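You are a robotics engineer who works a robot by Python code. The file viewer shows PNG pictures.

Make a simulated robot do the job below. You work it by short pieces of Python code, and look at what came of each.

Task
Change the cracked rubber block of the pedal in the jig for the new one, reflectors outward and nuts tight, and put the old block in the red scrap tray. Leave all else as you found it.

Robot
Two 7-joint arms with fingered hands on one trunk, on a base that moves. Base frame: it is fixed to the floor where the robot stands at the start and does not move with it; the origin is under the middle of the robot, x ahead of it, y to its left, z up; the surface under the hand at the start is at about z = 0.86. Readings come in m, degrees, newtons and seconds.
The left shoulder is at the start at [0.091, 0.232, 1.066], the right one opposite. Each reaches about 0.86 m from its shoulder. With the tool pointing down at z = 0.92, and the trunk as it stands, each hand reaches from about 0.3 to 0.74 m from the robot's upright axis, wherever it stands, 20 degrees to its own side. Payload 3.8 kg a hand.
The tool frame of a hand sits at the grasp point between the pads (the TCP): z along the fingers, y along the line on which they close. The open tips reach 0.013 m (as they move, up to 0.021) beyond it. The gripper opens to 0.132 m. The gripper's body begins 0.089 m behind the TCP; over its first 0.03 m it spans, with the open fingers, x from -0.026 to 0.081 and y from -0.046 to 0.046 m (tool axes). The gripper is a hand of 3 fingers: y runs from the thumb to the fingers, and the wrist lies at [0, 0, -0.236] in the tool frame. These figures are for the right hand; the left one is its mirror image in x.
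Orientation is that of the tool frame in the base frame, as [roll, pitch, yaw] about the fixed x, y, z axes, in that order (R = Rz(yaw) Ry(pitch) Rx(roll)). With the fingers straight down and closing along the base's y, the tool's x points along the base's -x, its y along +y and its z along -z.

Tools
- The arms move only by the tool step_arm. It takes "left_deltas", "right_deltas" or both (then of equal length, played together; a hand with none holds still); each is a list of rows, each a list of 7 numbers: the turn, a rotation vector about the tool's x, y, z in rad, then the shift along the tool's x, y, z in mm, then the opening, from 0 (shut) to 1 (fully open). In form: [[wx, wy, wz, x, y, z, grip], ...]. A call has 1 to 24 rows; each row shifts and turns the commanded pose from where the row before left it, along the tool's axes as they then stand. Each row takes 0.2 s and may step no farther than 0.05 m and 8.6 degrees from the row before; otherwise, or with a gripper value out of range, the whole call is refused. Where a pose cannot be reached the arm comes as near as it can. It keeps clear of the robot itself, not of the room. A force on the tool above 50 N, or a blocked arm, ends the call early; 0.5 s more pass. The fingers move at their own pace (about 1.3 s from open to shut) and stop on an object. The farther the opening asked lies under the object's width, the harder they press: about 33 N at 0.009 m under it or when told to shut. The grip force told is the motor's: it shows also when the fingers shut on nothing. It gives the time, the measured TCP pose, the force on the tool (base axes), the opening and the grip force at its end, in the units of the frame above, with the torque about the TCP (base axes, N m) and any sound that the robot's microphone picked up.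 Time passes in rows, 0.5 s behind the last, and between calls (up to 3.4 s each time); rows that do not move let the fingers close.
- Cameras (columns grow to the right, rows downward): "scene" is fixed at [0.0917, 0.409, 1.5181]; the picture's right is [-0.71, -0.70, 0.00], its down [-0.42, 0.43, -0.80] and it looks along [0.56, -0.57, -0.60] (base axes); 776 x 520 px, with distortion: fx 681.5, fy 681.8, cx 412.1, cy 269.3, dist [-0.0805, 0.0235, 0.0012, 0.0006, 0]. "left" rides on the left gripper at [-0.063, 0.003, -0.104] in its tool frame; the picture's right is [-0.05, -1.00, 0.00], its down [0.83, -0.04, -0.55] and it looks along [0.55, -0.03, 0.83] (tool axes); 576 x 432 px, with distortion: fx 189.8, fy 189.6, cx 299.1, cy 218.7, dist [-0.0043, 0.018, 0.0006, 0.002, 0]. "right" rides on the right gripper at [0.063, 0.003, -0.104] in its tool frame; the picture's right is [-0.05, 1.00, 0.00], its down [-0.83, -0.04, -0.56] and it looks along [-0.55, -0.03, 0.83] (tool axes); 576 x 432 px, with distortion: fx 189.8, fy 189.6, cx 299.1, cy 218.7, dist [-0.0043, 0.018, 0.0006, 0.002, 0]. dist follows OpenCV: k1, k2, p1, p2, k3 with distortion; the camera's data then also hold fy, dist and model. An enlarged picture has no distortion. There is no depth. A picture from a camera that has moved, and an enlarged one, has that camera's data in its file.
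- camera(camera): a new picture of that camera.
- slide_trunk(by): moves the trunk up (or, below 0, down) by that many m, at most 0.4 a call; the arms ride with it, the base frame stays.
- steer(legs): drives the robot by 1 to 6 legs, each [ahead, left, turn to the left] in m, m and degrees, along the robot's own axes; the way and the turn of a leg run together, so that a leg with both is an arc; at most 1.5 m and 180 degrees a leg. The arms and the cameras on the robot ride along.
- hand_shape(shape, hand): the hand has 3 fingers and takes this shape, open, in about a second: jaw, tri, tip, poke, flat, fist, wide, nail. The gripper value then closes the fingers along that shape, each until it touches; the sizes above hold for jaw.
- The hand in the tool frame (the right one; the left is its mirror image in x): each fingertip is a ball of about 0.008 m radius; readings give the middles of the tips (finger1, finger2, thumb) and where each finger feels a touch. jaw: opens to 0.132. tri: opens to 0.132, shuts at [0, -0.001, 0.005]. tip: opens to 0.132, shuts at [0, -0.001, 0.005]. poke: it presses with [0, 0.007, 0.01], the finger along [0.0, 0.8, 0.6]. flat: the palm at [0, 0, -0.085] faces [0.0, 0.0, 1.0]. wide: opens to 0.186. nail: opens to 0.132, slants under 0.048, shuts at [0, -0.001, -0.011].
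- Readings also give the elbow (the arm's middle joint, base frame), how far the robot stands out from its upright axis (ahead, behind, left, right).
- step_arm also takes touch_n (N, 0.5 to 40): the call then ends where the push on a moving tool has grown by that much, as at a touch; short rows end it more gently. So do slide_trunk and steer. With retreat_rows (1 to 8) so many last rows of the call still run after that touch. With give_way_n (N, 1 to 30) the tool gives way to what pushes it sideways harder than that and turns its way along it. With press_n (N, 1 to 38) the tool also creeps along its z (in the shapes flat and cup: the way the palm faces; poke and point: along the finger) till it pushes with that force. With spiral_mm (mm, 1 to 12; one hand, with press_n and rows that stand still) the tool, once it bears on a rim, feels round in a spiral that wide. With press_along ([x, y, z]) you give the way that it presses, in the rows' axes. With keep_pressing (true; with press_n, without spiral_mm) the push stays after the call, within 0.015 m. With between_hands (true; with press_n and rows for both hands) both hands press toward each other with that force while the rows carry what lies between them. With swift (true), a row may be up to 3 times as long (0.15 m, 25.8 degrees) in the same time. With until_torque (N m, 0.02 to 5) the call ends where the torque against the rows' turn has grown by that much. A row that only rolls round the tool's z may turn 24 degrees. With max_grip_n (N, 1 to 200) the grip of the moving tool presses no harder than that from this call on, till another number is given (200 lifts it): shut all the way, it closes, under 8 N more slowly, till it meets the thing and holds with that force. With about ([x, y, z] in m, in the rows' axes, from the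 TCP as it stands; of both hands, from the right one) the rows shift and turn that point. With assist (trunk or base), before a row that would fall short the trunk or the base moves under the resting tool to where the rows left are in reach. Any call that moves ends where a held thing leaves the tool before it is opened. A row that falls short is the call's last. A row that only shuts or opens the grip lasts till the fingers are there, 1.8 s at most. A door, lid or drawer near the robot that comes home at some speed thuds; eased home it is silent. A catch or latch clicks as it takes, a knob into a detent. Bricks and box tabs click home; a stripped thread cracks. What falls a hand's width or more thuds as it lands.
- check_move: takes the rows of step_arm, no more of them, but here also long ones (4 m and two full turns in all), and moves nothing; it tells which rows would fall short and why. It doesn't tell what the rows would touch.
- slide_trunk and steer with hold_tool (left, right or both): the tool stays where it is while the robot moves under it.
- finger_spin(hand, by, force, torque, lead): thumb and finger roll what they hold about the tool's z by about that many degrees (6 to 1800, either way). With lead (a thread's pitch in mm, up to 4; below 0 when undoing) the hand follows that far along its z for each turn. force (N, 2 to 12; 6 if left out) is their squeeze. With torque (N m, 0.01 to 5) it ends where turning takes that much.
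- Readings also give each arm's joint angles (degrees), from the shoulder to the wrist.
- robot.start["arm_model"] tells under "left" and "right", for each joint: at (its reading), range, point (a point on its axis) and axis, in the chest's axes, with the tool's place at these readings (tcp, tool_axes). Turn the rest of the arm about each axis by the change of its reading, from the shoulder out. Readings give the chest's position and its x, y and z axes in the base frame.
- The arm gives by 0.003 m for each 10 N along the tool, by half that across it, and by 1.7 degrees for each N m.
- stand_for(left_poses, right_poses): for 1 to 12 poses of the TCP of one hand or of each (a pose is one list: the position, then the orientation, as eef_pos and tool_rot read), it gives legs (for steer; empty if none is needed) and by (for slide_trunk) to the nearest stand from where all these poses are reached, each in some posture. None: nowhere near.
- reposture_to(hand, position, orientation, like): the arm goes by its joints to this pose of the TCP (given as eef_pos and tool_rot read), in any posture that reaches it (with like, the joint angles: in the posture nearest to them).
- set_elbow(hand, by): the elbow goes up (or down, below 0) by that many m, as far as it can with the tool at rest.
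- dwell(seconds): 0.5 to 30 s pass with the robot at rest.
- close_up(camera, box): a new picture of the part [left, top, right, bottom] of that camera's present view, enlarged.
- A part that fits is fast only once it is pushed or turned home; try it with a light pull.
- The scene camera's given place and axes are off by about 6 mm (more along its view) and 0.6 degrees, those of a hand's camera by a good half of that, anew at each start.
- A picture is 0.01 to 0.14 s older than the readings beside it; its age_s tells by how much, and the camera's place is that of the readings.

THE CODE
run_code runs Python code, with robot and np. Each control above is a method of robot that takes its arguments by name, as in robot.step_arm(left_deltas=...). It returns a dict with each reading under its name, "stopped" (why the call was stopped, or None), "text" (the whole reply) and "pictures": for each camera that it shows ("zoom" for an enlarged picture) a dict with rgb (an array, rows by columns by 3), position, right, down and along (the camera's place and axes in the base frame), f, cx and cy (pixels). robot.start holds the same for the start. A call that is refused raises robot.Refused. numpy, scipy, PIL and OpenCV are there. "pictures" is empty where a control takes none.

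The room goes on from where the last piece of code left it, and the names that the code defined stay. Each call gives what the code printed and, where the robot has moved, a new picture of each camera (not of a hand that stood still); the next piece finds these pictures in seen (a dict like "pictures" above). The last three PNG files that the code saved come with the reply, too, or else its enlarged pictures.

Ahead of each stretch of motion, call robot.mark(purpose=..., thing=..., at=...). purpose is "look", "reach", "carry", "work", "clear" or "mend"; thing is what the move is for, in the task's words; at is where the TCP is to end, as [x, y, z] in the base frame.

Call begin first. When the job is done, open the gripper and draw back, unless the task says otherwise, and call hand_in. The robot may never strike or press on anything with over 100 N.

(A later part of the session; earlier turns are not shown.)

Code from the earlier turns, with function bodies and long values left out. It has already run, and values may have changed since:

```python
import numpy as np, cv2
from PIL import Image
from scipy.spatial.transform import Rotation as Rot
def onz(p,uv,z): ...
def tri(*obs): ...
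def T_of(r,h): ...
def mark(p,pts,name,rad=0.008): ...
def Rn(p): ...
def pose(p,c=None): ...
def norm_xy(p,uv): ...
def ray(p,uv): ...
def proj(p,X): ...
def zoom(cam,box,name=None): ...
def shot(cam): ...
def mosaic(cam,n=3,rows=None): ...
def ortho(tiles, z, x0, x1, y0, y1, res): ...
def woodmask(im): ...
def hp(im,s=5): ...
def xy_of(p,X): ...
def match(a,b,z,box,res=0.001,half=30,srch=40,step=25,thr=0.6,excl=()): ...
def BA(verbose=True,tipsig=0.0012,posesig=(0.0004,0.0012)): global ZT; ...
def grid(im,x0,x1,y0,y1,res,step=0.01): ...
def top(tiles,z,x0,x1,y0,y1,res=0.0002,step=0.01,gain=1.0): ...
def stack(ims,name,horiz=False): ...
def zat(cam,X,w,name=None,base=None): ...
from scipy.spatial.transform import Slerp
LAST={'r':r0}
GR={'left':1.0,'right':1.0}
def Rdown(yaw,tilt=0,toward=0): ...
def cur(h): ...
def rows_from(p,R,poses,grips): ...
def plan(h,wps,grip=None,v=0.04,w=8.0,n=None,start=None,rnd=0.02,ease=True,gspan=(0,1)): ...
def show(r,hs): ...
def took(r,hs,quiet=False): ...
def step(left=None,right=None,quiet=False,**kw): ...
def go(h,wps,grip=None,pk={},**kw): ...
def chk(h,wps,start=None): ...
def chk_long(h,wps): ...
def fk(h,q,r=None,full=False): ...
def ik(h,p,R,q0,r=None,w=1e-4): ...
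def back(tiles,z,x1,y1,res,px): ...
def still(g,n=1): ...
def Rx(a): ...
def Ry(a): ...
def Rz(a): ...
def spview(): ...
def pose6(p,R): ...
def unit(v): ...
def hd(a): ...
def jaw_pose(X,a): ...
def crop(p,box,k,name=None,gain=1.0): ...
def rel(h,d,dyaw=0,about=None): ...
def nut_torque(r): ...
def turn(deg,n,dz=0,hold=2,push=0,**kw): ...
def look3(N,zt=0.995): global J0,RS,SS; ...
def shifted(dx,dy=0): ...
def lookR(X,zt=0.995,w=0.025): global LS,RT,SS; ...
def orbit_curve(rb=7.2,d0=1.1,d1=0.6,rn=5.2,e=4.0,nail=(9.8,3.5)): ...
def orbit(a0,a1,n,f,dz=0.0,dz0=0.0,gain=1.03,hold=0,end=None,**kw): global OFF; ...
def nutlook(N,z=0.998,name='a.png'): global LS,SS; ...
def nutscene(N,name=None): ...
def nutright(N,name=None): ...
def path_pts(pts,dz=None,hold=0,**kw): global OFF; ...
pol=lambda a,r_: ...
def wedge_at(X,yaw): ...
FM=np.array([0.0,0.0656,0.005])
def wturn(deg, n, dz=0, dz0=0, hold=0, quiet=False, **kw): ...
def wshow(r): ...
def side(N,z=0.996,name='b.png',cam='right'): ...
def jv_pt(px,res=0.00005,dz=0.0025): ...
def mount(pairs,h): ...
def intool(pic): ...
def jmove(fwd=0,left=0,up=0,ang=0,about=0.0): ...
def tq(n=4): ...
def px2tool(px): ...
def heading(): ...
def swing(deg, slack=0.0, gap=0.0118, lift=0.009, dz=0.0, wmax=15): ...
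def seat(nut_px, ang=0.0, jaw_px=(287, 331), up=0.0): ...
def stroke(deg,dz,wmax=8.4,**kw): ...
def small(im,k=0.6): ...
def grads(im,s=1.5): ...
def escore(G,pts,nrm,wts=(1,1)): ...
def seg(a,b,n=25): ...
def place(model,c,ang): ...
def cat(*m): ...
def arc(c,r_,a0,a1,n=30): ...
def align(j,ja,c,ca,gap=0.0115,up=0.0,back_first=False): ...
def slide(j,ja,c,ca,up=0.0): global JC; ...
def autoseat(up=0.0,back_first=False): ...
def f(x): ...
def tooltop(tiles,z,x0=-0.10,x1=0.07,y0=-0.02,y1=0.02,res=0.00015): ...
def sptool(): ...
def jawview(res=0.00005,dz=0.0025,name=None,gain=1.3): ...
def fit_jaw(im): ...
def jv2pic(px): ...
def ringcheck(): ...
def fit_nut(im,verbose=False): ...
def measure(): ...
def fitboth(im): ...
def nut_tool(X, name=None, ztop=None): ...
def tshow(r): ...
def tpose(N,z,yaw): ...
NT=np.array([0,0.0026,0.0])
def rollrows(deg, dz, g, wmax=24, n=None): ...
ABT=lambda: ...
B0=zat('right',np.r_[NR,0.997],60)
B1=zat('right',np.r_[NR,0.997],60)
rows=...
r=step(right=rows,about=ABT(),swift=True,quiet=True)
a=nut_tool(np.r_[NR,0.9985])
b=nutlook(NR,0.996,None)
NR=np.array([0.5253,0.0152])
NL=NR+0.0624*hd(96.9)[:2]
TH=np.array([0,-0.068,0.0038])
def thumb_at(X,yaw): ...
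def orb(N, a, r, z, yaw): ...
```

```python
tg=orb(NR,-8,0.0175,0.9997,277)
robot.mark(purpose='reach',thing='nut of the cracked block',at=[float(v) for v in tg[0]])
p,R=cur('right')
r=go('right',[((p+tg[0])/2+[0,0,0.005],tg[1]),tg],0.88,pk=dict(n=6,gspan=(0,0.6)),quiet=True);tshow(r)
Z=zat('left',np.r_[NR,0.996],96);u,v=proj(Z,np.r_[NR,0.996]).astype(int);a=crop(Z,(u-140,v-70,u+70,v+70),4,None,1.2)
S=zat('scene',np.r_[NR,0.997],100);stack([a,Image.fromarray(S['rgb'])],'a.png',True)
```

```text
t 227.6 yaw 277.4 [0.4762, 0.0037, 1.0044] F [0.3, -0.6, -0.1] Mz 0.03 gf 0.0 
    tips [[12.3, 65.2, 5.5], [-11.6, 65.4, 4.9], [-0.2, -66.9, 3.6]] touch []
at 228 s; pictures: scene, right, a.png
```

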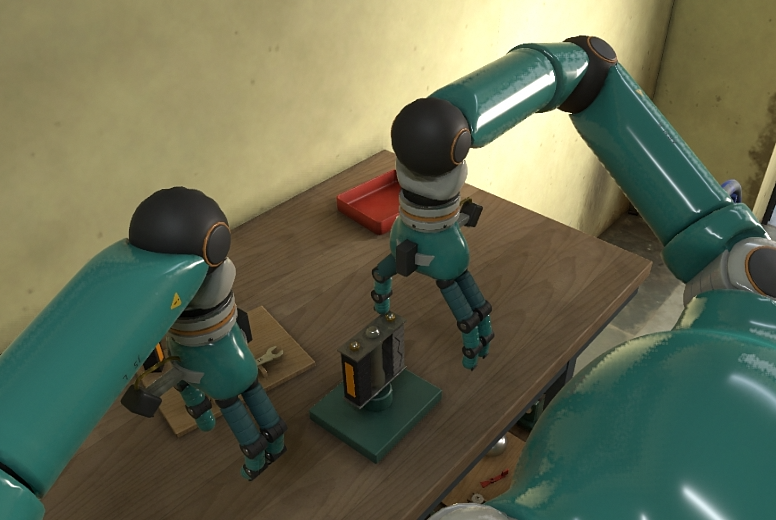

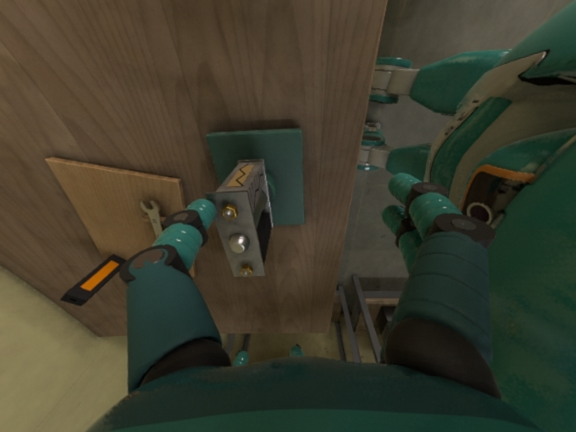

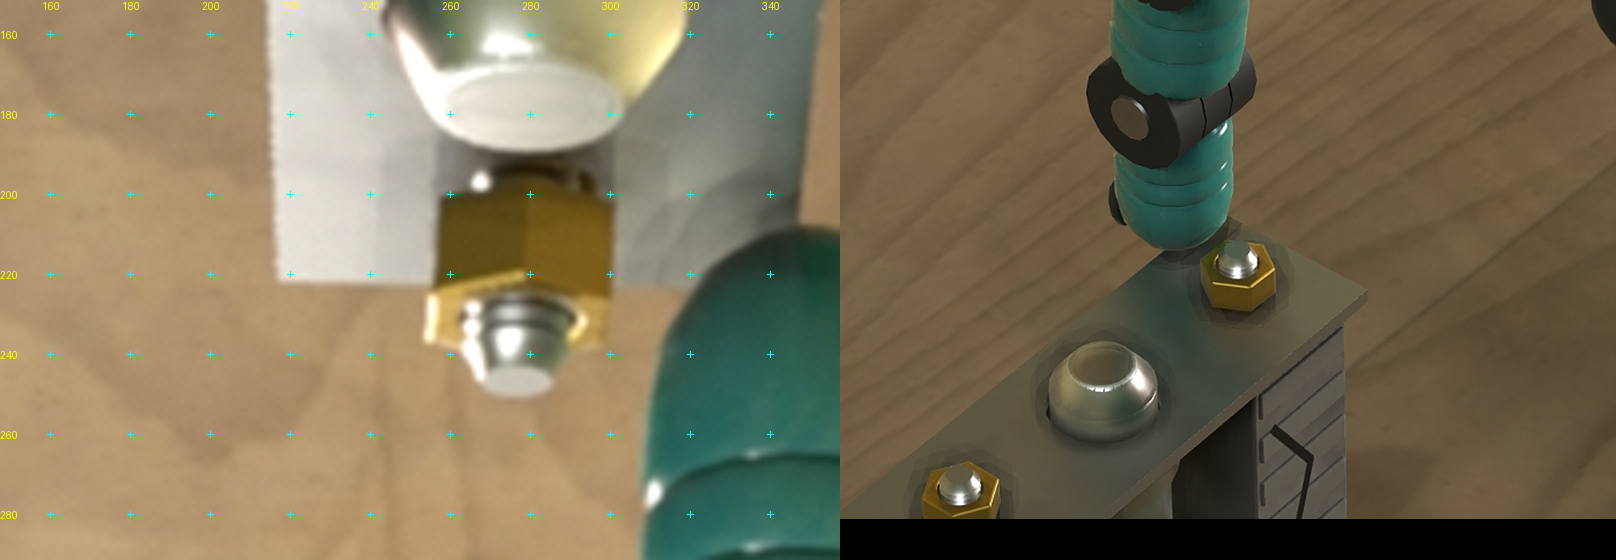

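```python
def orbit(N,a0,a1,z,r=0.0110,rout=0.0175,da=30,yaw=277,z1=None,lead_in=True,lead_out=True):
    s=np.sign(a1-a0);n=int(round(abs(a1-a0)/da));z1=z if z1 is None else z1;poses=[]
    if lead_in: poses.append(orb(N,a0-s*8,0.0142,z,yaw))
    for i in range(0 if lead_in else 1,n+1): poses.append(orb(N,a0+(a1-a0)*i/n,r,z+(z1-z)*i/n,yaw))
    if lead_out: poses+=[orb(N,a1+s*14,0.014,z1,yaw),orb(N,a1+s*18,rout,z1,yaw)]
    return poses
def orun(poses,**kw):
    p,R=cur('right');rows=rows_from(p,R,poses,[GR['right']]*len(poses));r=step(right=rows,quiet=True,**kw);tshow(r);return r
def nutside(N,name=None,k=5):
    X=np.r_[N[:2],0.996];Z=zat('left',X,96);u,v=proj(Z,X).astype(int);return crop(Z,(u-60,v-50,u+60,v+60),k,name,1.2)
robot.mark(purpose='work',thing='nut of the cracked block',at=[float(v) for v in orb(NR,7,0.0175,0.9995,277)[0]])
a=nutside(NR)
r=orun(orbit(NR,10,355,0.9995),touch_n=9)
b=nutside(NR);stack([a,b,nutscene(NR)],'a.png',True)
```

```text
t 231.5 yaw 276.9 [0.4748, 0.0121, 1.0024] F [-1.3, -0.9, 0.2] Mz -0.02 gf 0.2 
    tips [[12.3, 65.2, 5.5], [-11.6, 65.4, 4.9], [0.5, -67.1, 4.1]] touch [None, None, [0.6, -65.4, 11.8]]
at 231 s; pictures: scene, right, a.png
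```

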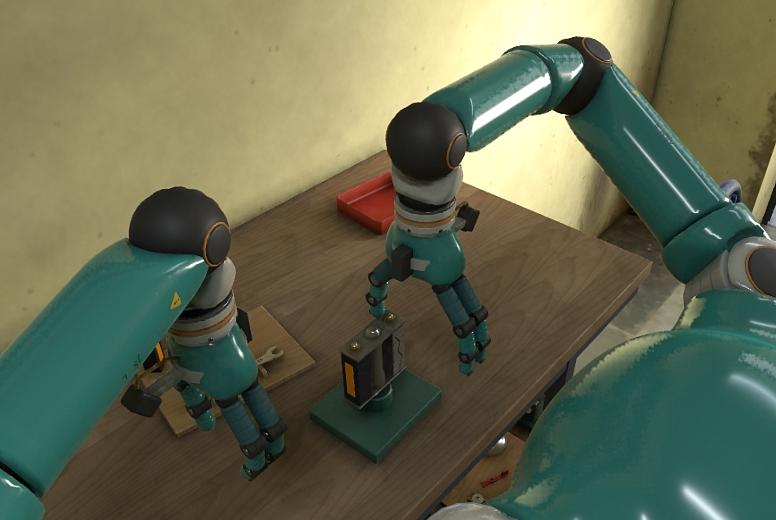

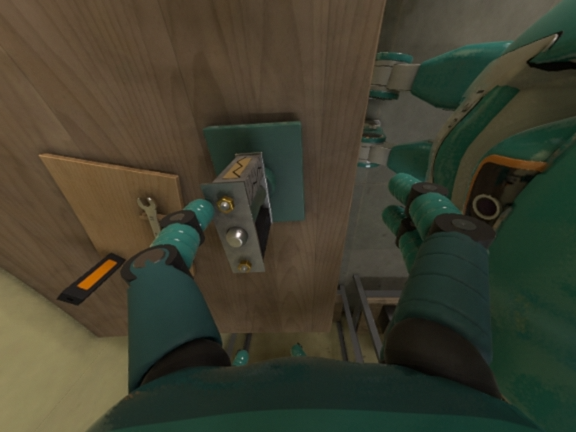

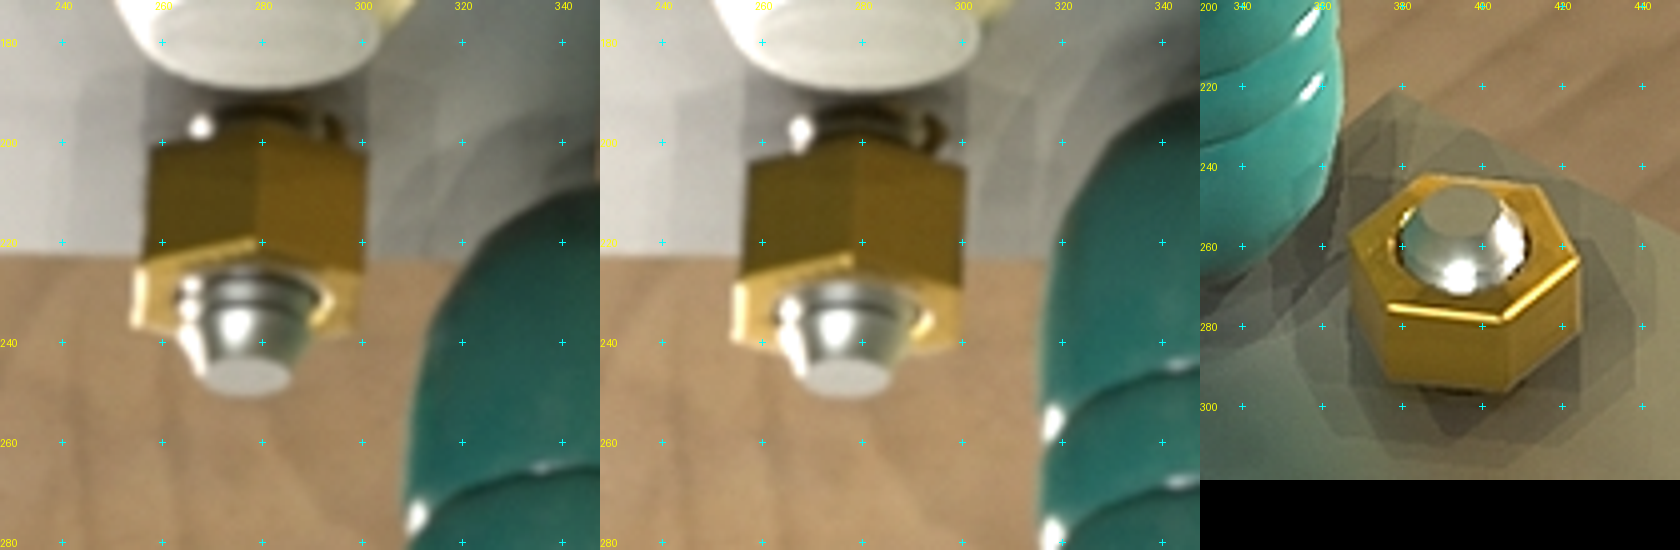

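```python
def nuth(N,show=False):
    # row of the nut's lit top in the left camera's enlarged picture
    X=np.r_[N[:2],0.996];Z=zat('left',X,96);u,v=proj(Z,X).astype(int);return Z,u,v
a=nutside(NR)
r=orun(orbit(NR,30,120,1.0002,r=0.0095,lead_out=False),touch_n=12);b=nutside(NR)
r=orun(orbit(NR,120,210,1.0002,r=0.0095,lead_in=False,lead_out=False),touch_n=12);c=nutside(NR)
stack([a,b,c],'a.png',True)
```

```text
t 233.0 yaw 277.3 [0.4521, 0.0156, 1.0058] F [0.2, 3.8, 3.7] Mz 0.27 gf 0.1 
    tips [[12.3, 65.2, 5.5], [-11.6, 65.4, 4.9], [-0.4, -67.2, 3.9]] touch [None, None, [4.7, -71.0, 10.0]] 
 t 234.1 yaw 277.0 [0.4479, 0.001, 1.0026] F [0.0, -0.8, 2.9] Mz 0.0 gf 0.1 
    tips [[12.3, 65.2, 5.5], [-11.6, 65.4, 4.9], [0.1, -63.6, 5.1]] touch [None, None, [-2.4, -69.5, 13.1]]
at 234 s; pictures: scene, right, a.png
```

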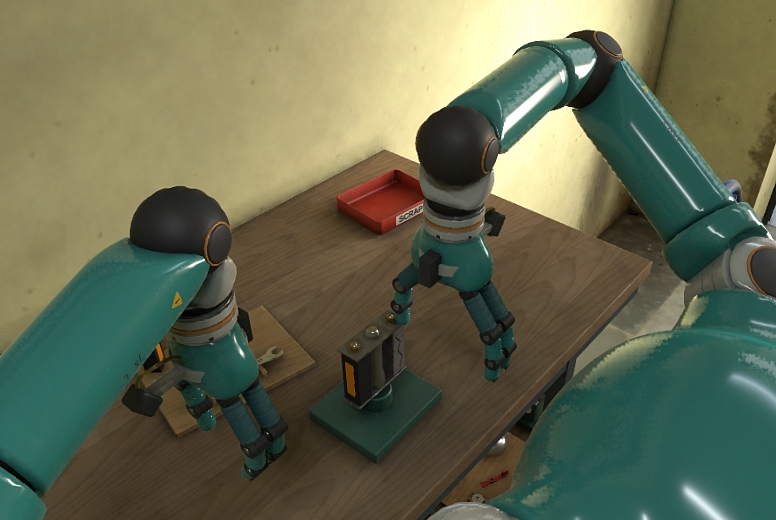

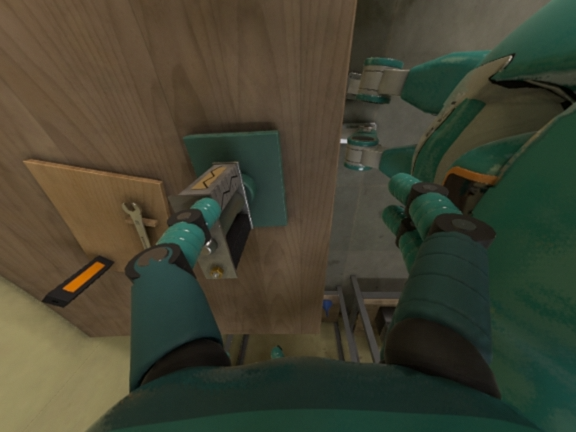

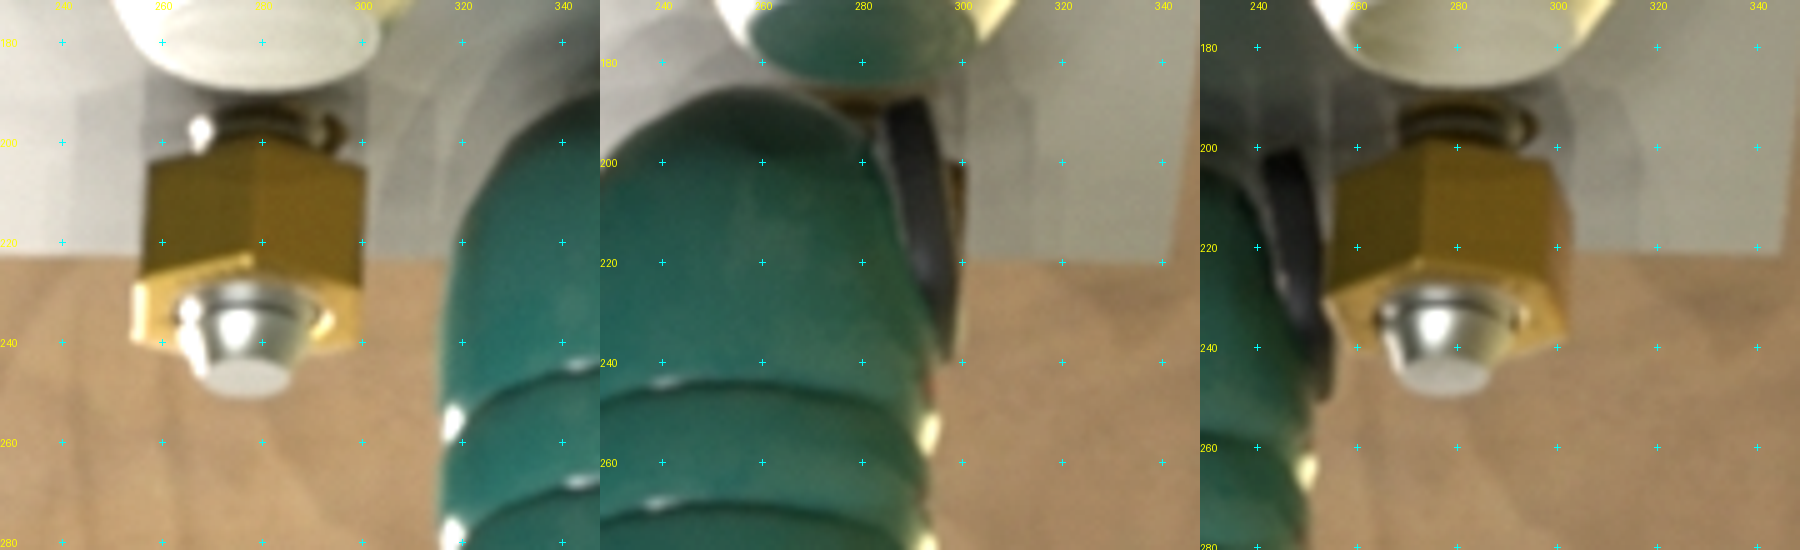

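```python
c=np.array([0.4762,0.0037,1.0044])
c=c+orb(NR,373,0.0175,0.9995,277)[0]-np.array([0.4762,0.0037,1.0044])
c=c+orb(NR,120,0.0095,1.0002,277)[0]-np.array([0.4748,0.0121,1.0024])
c=c+orb(NR,210,0.0095,1.0002,277)[0]-np.array([0.4521,0.0156,1.0058])
print('cmd',c,'target',orb(NR,210,0.0095,1.0002,277)[0],'meas',cur('right')[0])
CMD={'right':(c,Rdown(277))}
def crun(h,poses,grips=None,**kw):
    p,R=CMD[h];rows=rows_from(p,R,poses,grips or [GR[h]]*len(poses));r=step(**{h:rows},quiet=True,**kw)
    CMD[h]=cur(h) if r['stopped'] else poses[-1]
    return r
def orb(N,a,r,z,yaw):
    R=Rdown(yaw);k=hd(a)@R[:,1]
    dr=0 if r>0.0135 else (0.0018*k*k if k>0 else -0.0016*k*k)
    return thumb_at(np.r_[N[:2],z]+(r+dr)*hd(a),yaw)
a=nutside(NR)
r=crun('right',orbit(NR,210,720,0.9993,r=0.0102,lead_in=False,z1=0.9993),touch_n=12);tshow(r);b=nutside(NR)
stack([a,b,nutscene(NR)],'a.png',True)
```

```text
cmd [0.4494 0.     1.0031] target [0.4485 0.0015 1.004 ] meas [0.4479 0.001  1.0026]
stopped in row 16 (right hand): the force on the tool changed by as much as was asked; the commanded pose now lies on the row's line, as far along as the tool got t 238.1 yaw 276.7 [0.4568, -0.0033, 1.0048] F [0.2, -2.7, 0.6] Mz -0.18 gf 0.1 
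    tips [[12.3, 65.2, 5.5], [-11.6, 65.4, 4.9], [-0.4, -70.5, 3.4]] touch [None, None, [-5.7, -70.2, 7.3]]
at 238 s; pictures: scene, right, a.png
```

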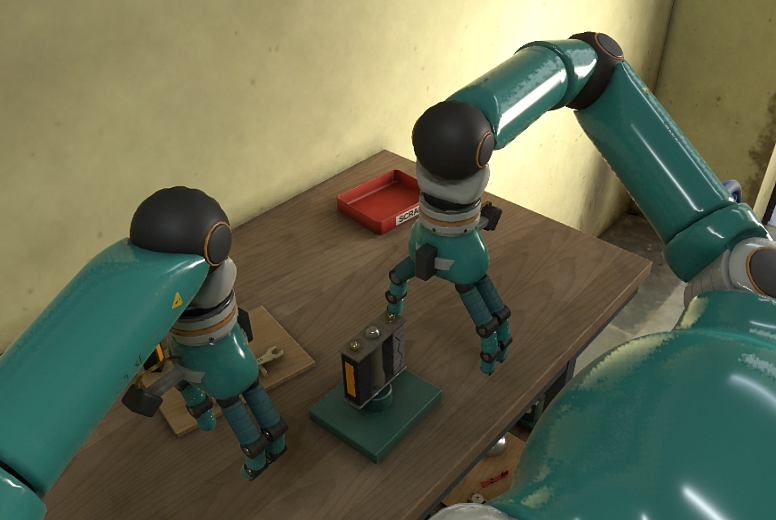

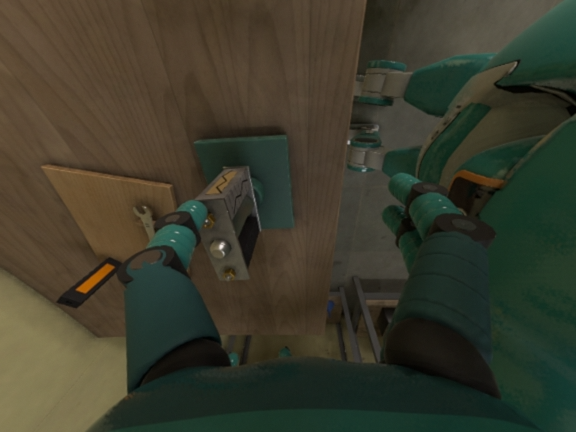

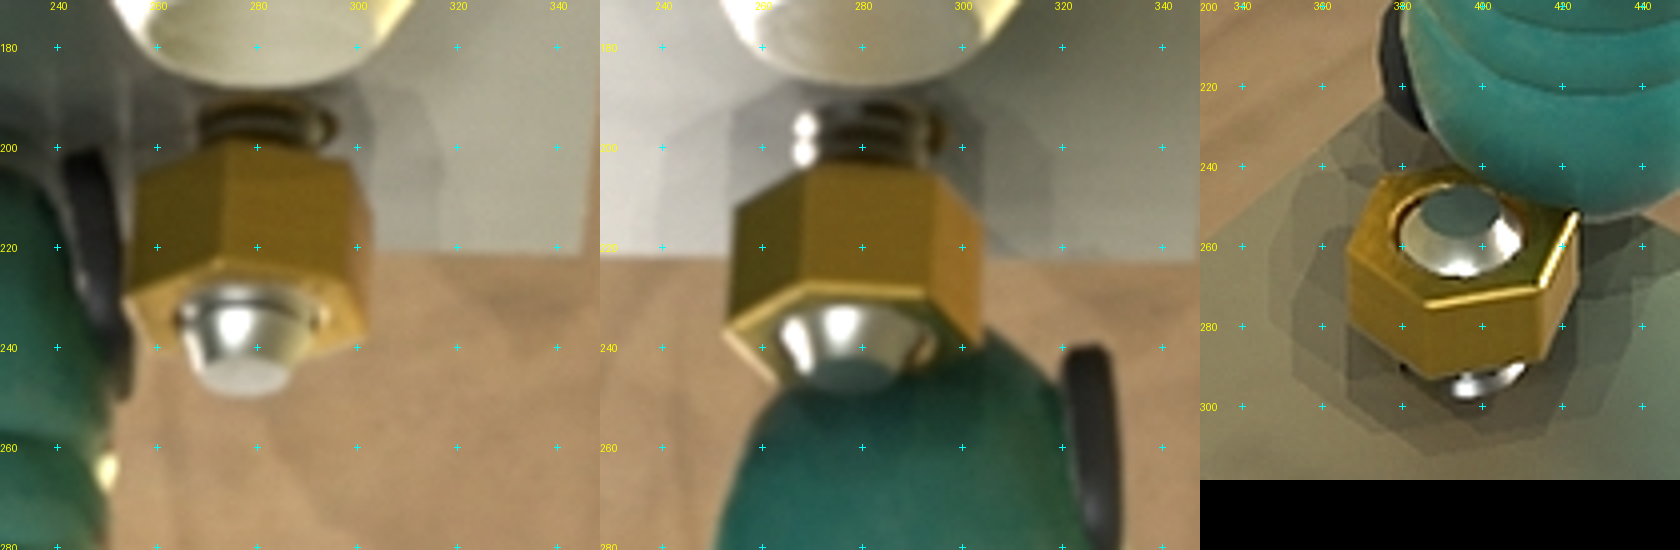

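```python
print(FM)
FM=np.array([0.0002,0.0654,0.0051])
N3=lambda N,z:np.r_[N[:2],z]
p,R=cur('right')
back=[(p+[0,-0.003,0.018],R)]+[(p+[0,0,0.018]+(wedge_at(N3(NR,1.018),5)[0]-p-[0,0,0.018])*t,Rdown(277-272*t)) for t in (1/3,2/3,1)]
for rng in ([wedge_at(N3(NR,1.002),a) for a in (5,50,95,140,185,230,275,320,350)],):
    try: chk_long('right',back[:-1]+[back[-1]])
    except Exception as e: print(e)
    try: chk_long('right',back+rng)
    except Exception as e: print(e)
print(LAST['r']["right joints allow a turn about the tool's z of"],LAST['r']['right_joint angles'])
print(robot.start['arm_model']['right'])
```

```text
[0.     0.0656 0.005 ]
every row is in reach
right fingertips at the last pose, as now bent (base frame): [[0.537, 0.018, 1.017], [0.514, 0.015, 1.017], [0.513, 0.154, 1.021]]
every row is in reach
right fingertips at the last pose, as now bent (base frame): [[0.537, 0.015, 1.001], [0.513, 0.018, 1.001], [0.549, 0.153, 1.004]]
[270.0, -100.0] [143.5, 48.2, -70.1, 117.6, 121.8, -92.4, -83.0]
{'at': [142.82, 62.22, -63.06, 96.04, 123.02, -115.17, -13.22], 'range': [[-66.0, 170.0], [-23.0, 147.0], [-147.0, 147.0], [2.0, 144.0], [-164.0, 164.0], [-115.0, 115.0], [-172.0, 172.0]], 'point': [[0.02, -0.1739, 0.0], [0.0323, -0.2321, 0.035], [0.0736, -0.2814, 0.1073], [0.1706, -0.3717, 0.2923], [0.1809, -0.3003, 0.3611], [0.1759, -0.1222, 0.457], [0.2026, -0.1221, 0.4089]], 'axis': [[0.0, -0.9553, 0.2955], [0.7967, -0.1786, -0.5774], [0.4272, -0.5095, 0.747], [-0.9039, -0.2222, 0.3654], [-0.0249, 0.8803, 0.4738], [0.8506, -0.2304, 0.4727], [0.486, 0.001, -0.874]], 'slides': [False, False, False, False, False, False, False], 'tcp': [0.2907, -0.1219, 0.2504], 'tool_axes': [[-0.874, 0.0017, -0.486], [0.001, 1.0, 0.0017], [0.486, 0.001, -0.874]]}
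at 238 s; pictures: scene
```

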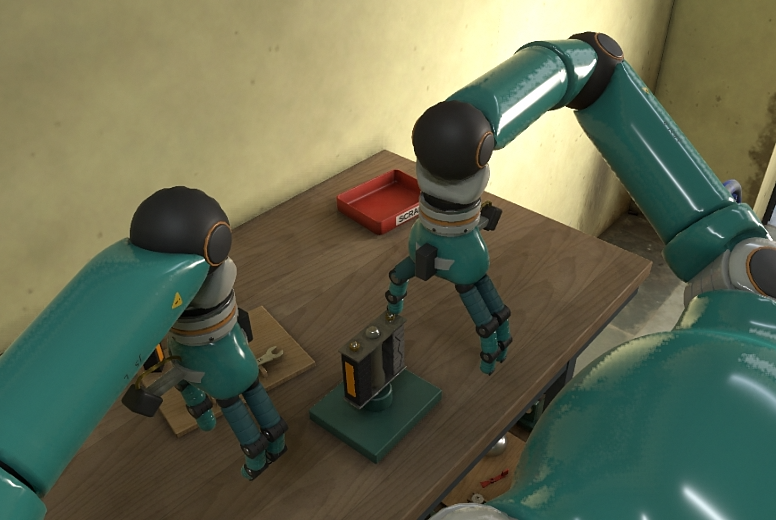

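```python
def ease_t(n,e=2):
    w=np.ones(n)
    for i in range(e): w[i]=w[-1-i]=(i+0.8)/(e+0.8)
    return np.cumsum(w)/w.sum()
Y0,Y1=25,345
p,R=CMD['right'];tg=wedge_at(N3(NR,1.008),Y0)
robot.mark(purpose='reach',thing='nut of the cracked block',at=[float(v) for v in tg[0]])
poses=[(p+[0,-0.003,0.005],R),(p+[0,-0.003,0.016],Rz(-3)@R)];q=poses[-1][0];e=wedge_at(N3(NR,1.016),Y0)[0]
for t in ease_t(13): poses.append((q+(e-q)*t,Rdown(274+(Y0-274)*t)))
poses+=[wedge_at(N3(NR,1.011),Y0),tg]
r=crun('right',poses,swift=True);wshow(r)
Z=zat('left',N3(NR,0.998),96);Image.fromarray(Z['rgb']).save('b.png')
a=nut_tool(N3(NR,0.999)) if 0 else None
zat('right',N3(NR,1.0),96,'a.png');zat('scene',N3(NR,1.0),100,'c.png')
```

```text
t 241.9 yaw 25.3 mid [0.5243 0.0159 1.0073] F [-0.1 -1.   0.6] T 0.024 tips [[0.0122, 0.0661, 0.0052], [-0.0116, 0.0654, 0.0049]] None {}
at 242 s; pictures: scene, right, b.png, a.png, c.png
```

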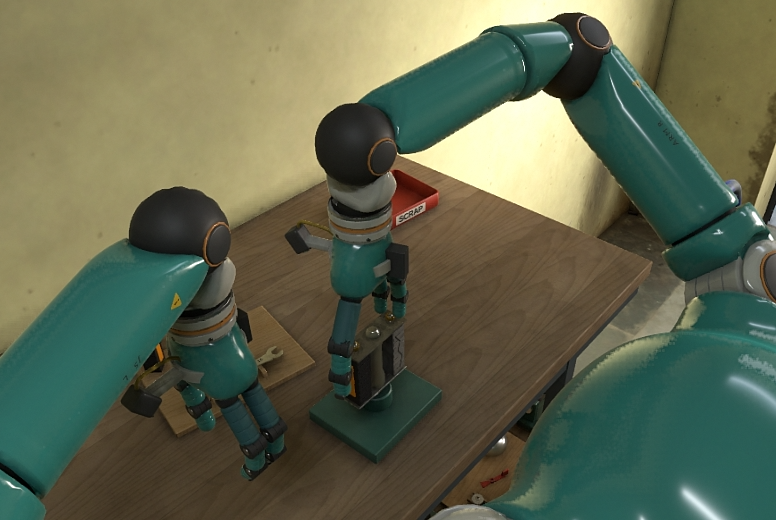

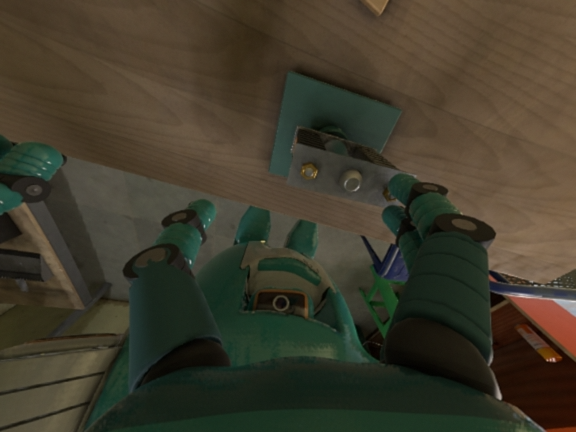

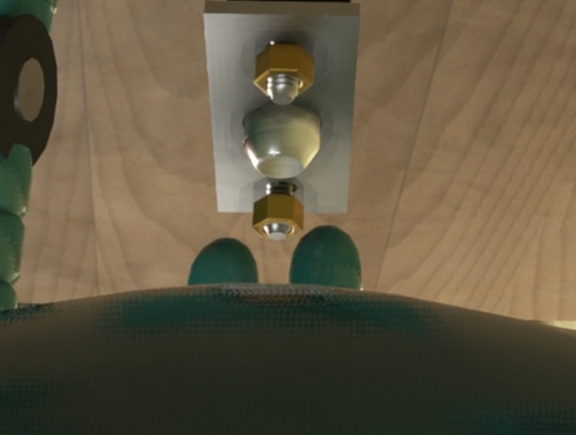

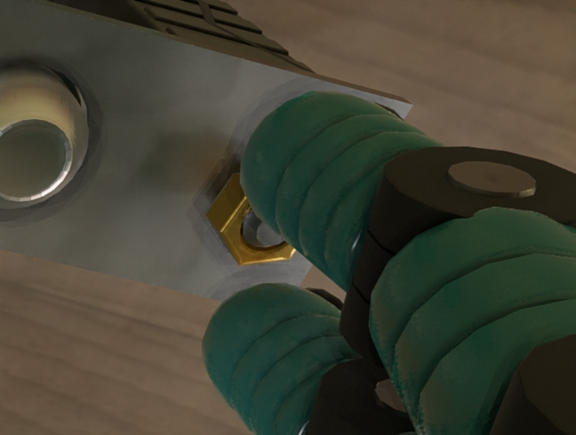

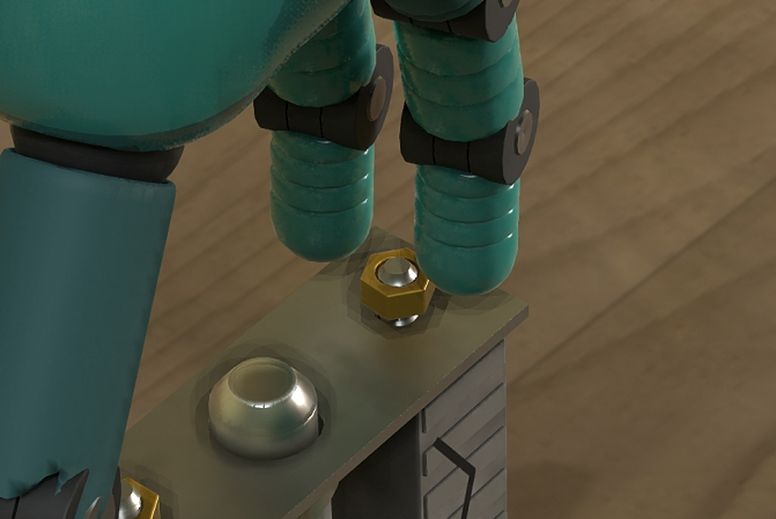

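```python
Z=zat('right',N3(NR,1.0),96);q=intool(Z);p,R=cur('right');zt=(R.T@(N3(NR,0.9987)-p))[2]
print('nut in tool',onz(q,(266,221),zt),zt, proj(Z,N3(NR,0.9987)))
robot.mark(purpose='work',thing='nut of the cracked block',at=[float(v) for v in wedge_at(N3(NR,1.002),Y1)[0]])
poses=[wedge_at(N3(NR,z),Y0) for z in (1.0055,1.0035,1.002,1.0008,1.0008,1.0008)]
r=crun('right',poses,touch_n=6);wshow(r);print(r.get('right_touch'))
stack([nutside(NR),nutscene(NR)],'a.png',True)
```

```text
nut in tool [0.0004 0.0647 0.0137] 0.013663811354581237 [282.386 212.257]
 t 243.6 yaw 25.2 mid [0.5251 0.0162 1.0018] F [-1.96 -0.43  2.28] T 0.010 tips [[0.0122, 0.0661, 0.0052], [-0.0122, 0.0669, 0.0046]] [[0.0038, 0.067, 0.0076], [-0.0062, 0.0661, 0.0073], None] {}
[[0.0038, 0.067, 0.0076], [-0.0062, 0.0661, 0.0073], None]
at 244 s; pictures: scene, right, a.png
```

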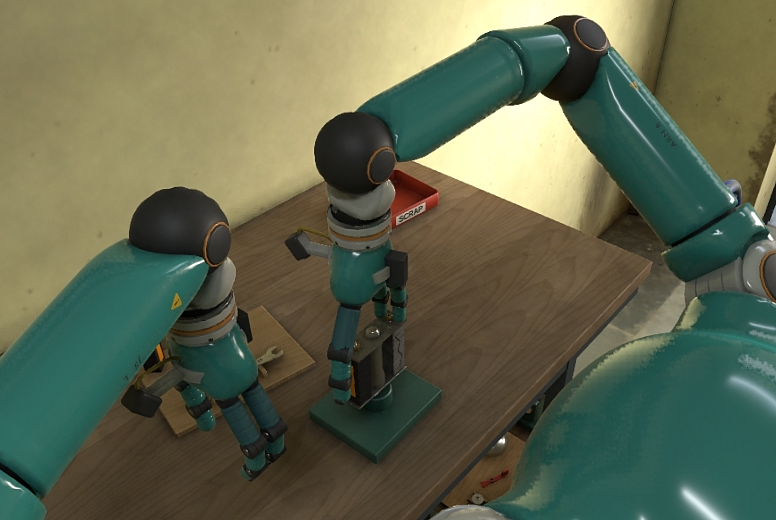

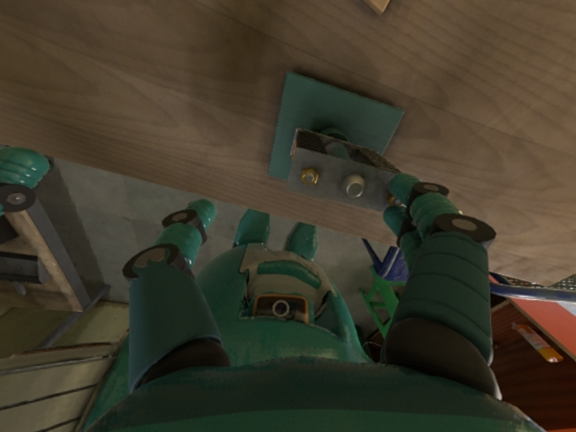

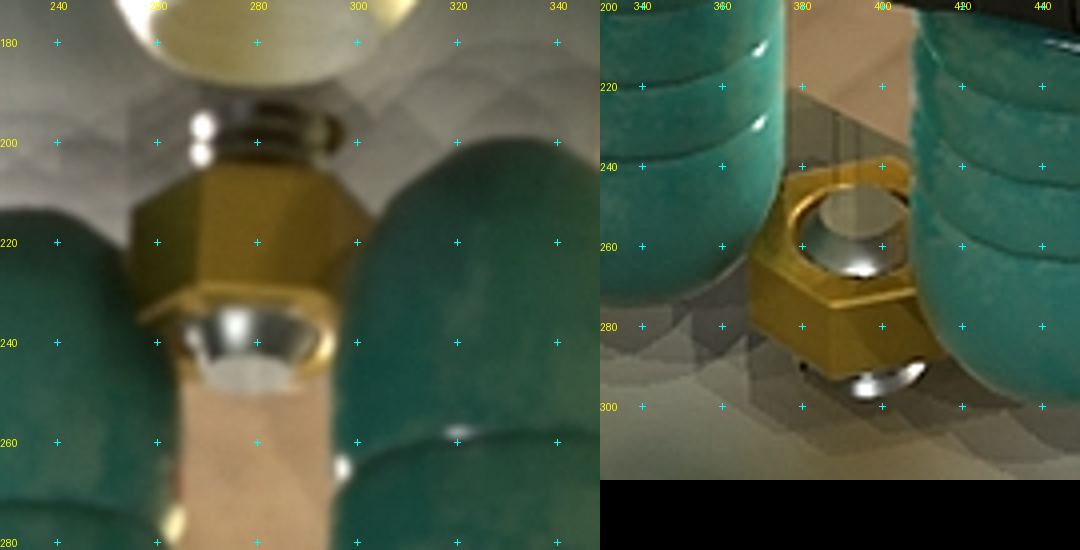

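```python
NR=np.array([0.5248,0.0152]);NL=NR+0.0624*hd(96.9)[:2]
def wstroke(N,y0,y1,z0,z1,wmax=19):
    n=int(np.ceil(abs(y1-y0)/wmax+1.4));return [wedge_at(N3(N,z0+(z1-z0)*t),y0+(y1-y0)*t) for t in ease_t(n)]
a=nutside(NR)
r=crun('right',wstroke(NR,25,205,1.0001,1.0006),swift=True);wshow(r)
stack([a,nutside(NR),nutscene(NR)],'a.png',True)
```

```text
t 246.3 yaw 205.5 mid [0.5241 0.0173 1.    ] F [-1.3  1.4  1.8] T 0.002 tips [[0.012, 0.0673, 0.0051], [-0.0123, 0.0665, 0.0054]] [[0.0057, 0.065, 0.007], [-0.005, 0.0659, 0.0073], None] {}
at 246 s; pictures: scene, right, a.png
```

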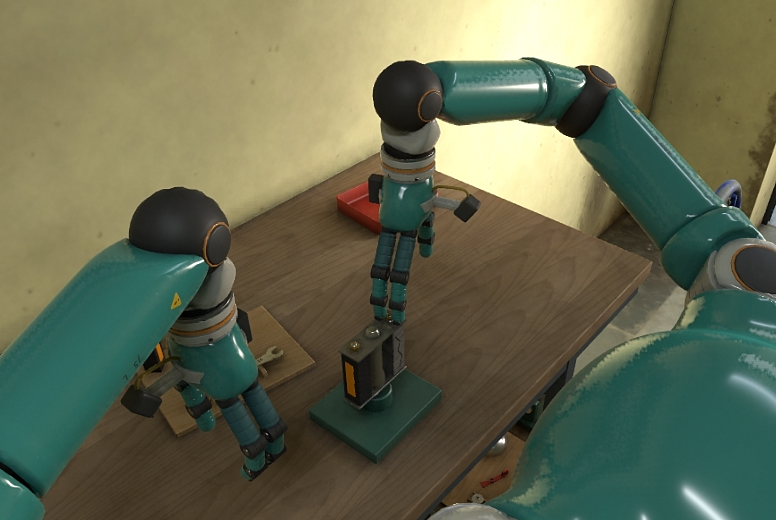

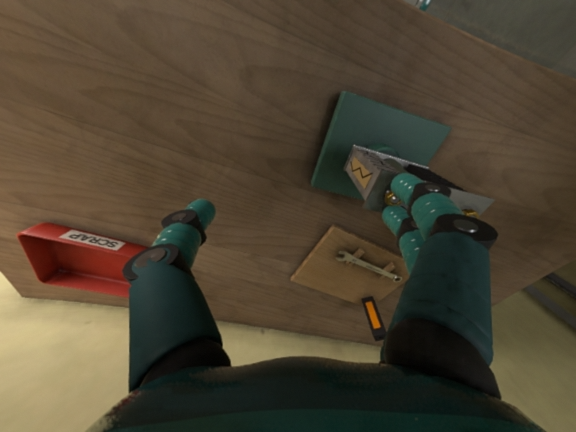

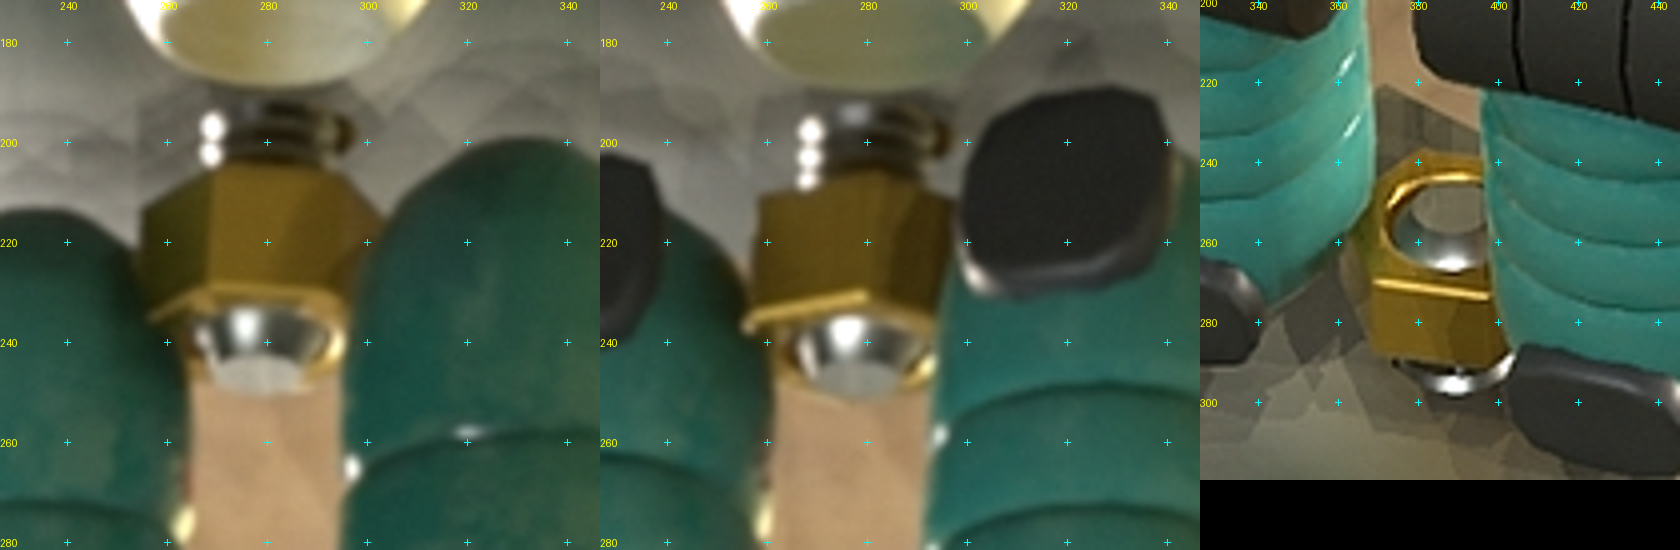

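```python
def wback(N,y0,y1,z0,z1,N1=None,up=0.008,down=True):
    N1=N if N1 is None else N1;s=np.sign(y1-y0)
    poses=[wedge_at(N3(N,z0+0.003),y0),wedge_at(N3(N,z0+up-0.001),y0+s*3)]
    n=int(np.ceil(abs(y1-y0)/21.5+1.0))
    for t in ease_t(n): poses.append(wedge_at(N3(N+(N1-N)*t,z0+(z1-z0)*t+up),y0+s*3+(y1-y0-s*3)*t))
    poses+=[wedge_at(N3(N1,z1+0.006),y1)]
    if down: poses+=wdown(N1,y1,z1)
    return poses
def wdown(N,y,z): return [wedge_at(N3(N,z+0.003),y),wedge_at(N3(N,z+0.0005),y),wedge_at(N3(N,z),y)]
a=nutside(NR)
r=crun('right',wstroke(NR,205,345,1.0006,1.0010),swift=True);wshow(r);b=nutside(NR)
r=crun('right',wback(NR,345,25,1.0010,1.0010,down=False),swift=True);wshow(r)
stack([a,b,nutside(NR)],'a.png',True)
```

```text
t 248.6 yaw 345.6 mid [0.5253 0.0159 0.9998] F [0.1 0.3 0.4] T -0.032 tips [[0.0126, 0.0642, 0.0066], [-0.0117, 0.067, 0.0056]] [[0.0052, 0.0648, 0.0063], [-0.0054, 0.0655, 0.0064], None] {}
 t 253.4 yaw 25.1 mid [0.5249 0.0149 1.0076] F [-0.4  1.   0. ] T 0.015 tips [[0.0124, 0.0659, 0.0051], [-0.0112, 0.0673, 0.0048]] None {}
at 253 s; pictures: scene, right, a.png
```

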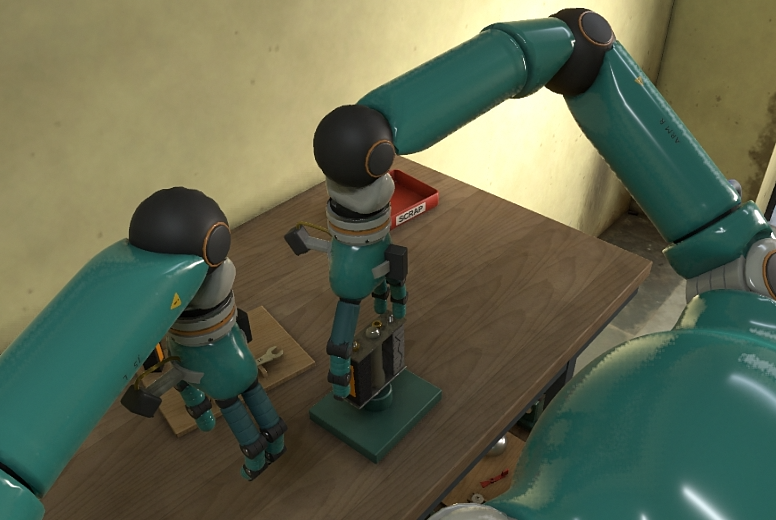

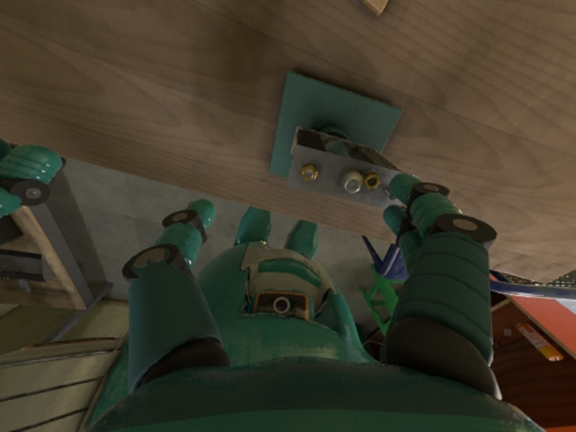

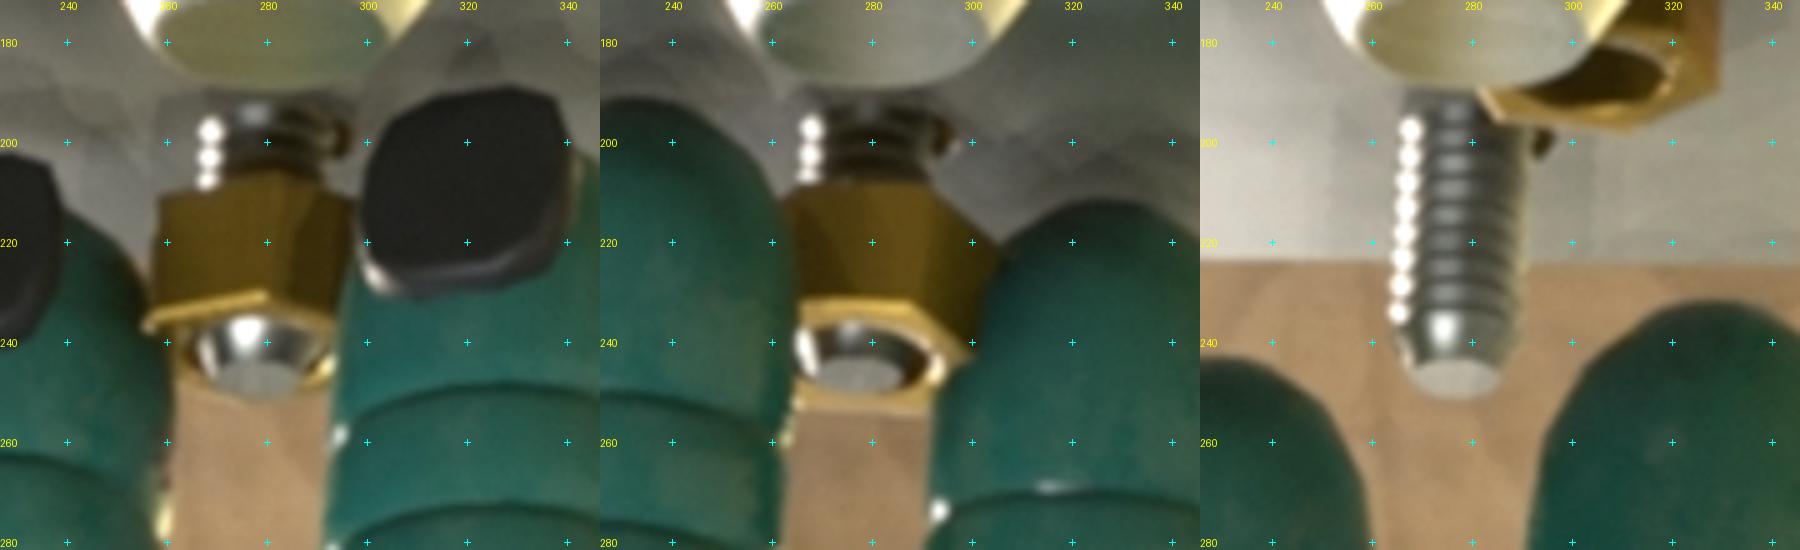

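```python
X=np.r_[(NR+NL)/2,0.992]+[0,-0.012,0]
A=zat('right',X,130,'a.png');B=zat('scene',X,130,'b.png');C=zat('left',X,96,'c.png')
print(LAST['r']['text'][-600:])
```

```text
0.02]
right_gripper_width: 0.1159
right_finger_force: 0.0
right_shape: jaw
right_fingertips: [[0.0124, 0.0659, 0.0051], [-0.0112, 0.0673, 0.0048], [0.0, -0.067, 0.004]]
right_joint angles: [156.4, 36.7, -88.2, 97.8, 128.4, -83.5, 155.1]
right_elbow: [0.4756, -0.2224, 1.2655]
right joints allow a turn about the tool's z of: [20.0, -340.0]
trunk travel left (down, up): [-0.346, 0.136]
robot x, y, heading: [0.1304, -0.0015, -0.1]
stands out: [0.452, 0.28, 0.571, 0.3]
chest position: [0.1783, 0.0009, 1.0462]
chest axes: [[0.8717, 0.0012, -0.4901], [-0.0014, 1.0, -0.0001], [0.4901, 0.0007, 0.8717]]
at 253 s; pictures: a.png, b.png, c.png
```

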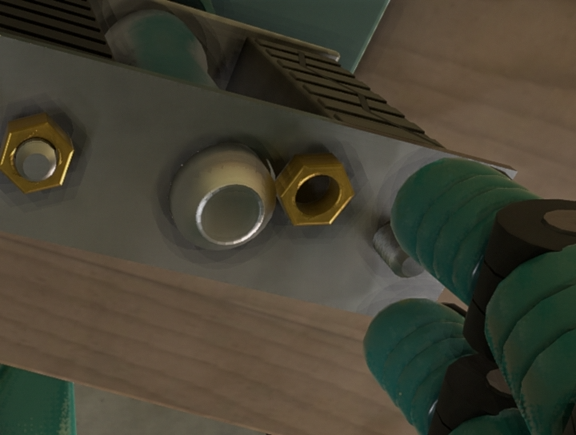

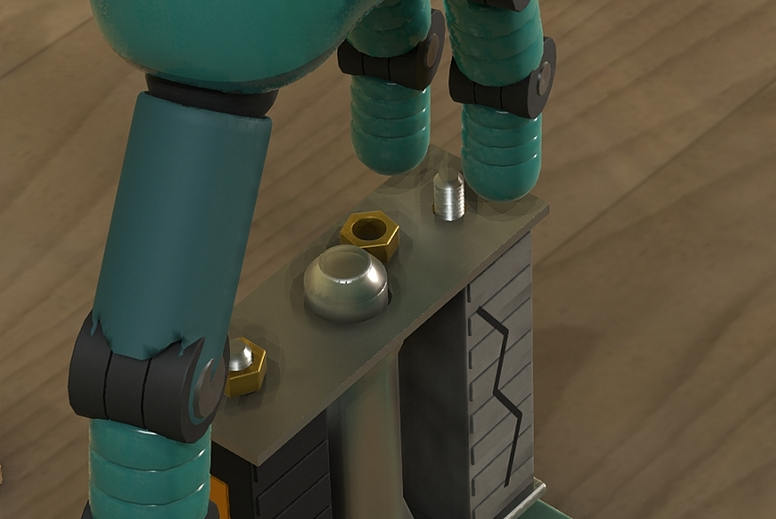

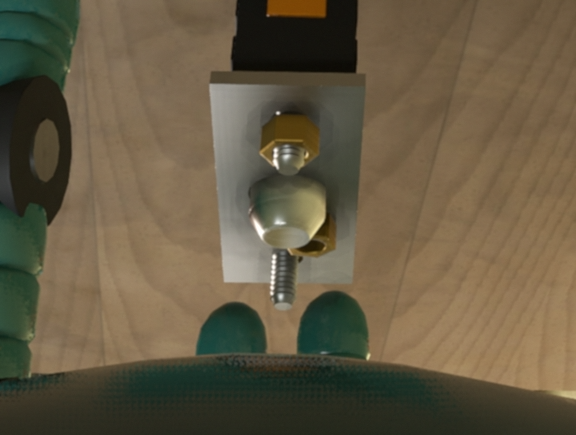

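```python
CMD['left']=cur('left')
def crun2(lp,rp,lg=None,rg=None,**kw):
    n=max(len(lp),len(rp));lp=list(lp)+[lp[-1]]*(n-len(lp));rp=list(rp)+[rp[-1]]*(n-len(rp))
    pad=lambda g,h:[GR[h]]*n if g is None else list(g)+[g[-1]]*(n-len(g))
    r=step(left=rows_from(*CMD['left'],lp,pad(lg,'left')),right=rows_from(*CMD['right'],rp,pad(rg,'right')),quiet=True,**kw)
    for h,ps in (('left',lp),('right',rp)): CMD[h]=cur(h) if r['stopped'] else ps[-1]
    return r
def line(a,b,n,e=1):
    s=Slerp([0,1],Rot.from_matrix([a[1],b[1]]));return [(a[0]+(b[0]-a[0])*t,s(min(t,1)).as_matrix()) for t in ease_t(n,e)]
robot.mark(purpose='reach',thing='second nut',at=[float(v) for v in wedge_at(N3(NL,1.006),25)[0]])
pl,Rl=CMD['left']
lp=line(CMD['left'],(pl+0.042*hd(97),Rl),4)
rp=[wedge_at(N3(NR+(NL-NR)*t,z),25) for t,z in ((0.0,1.011),(0.15,1.0135),(0.45,1.014),(0.78,1.0135),(0.96,1.011),(1,1.008),(1,1.0062))]
r=crun2(lp,rp);wshow(r)
Z=zat('right',N3(NL,1.0),96,'b.png');stack([nutside(NL),nutscene(NL)],'a.png',True)
print(proj(Z,N3(NL,0.9974)))
```

```text
t 255.2 yaw 25.3 mid [0.5177 0.0765 1.0045] F [1.2 0.1 0.8] T -0.075 tips [[0.0124, 0.0659, 0.0051], [-0.0112, 0.0673, 0.0048]] None {}
[277.4603 205.0391]
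at 255 s; pictures: scene, right, left, b.png, a.png
```

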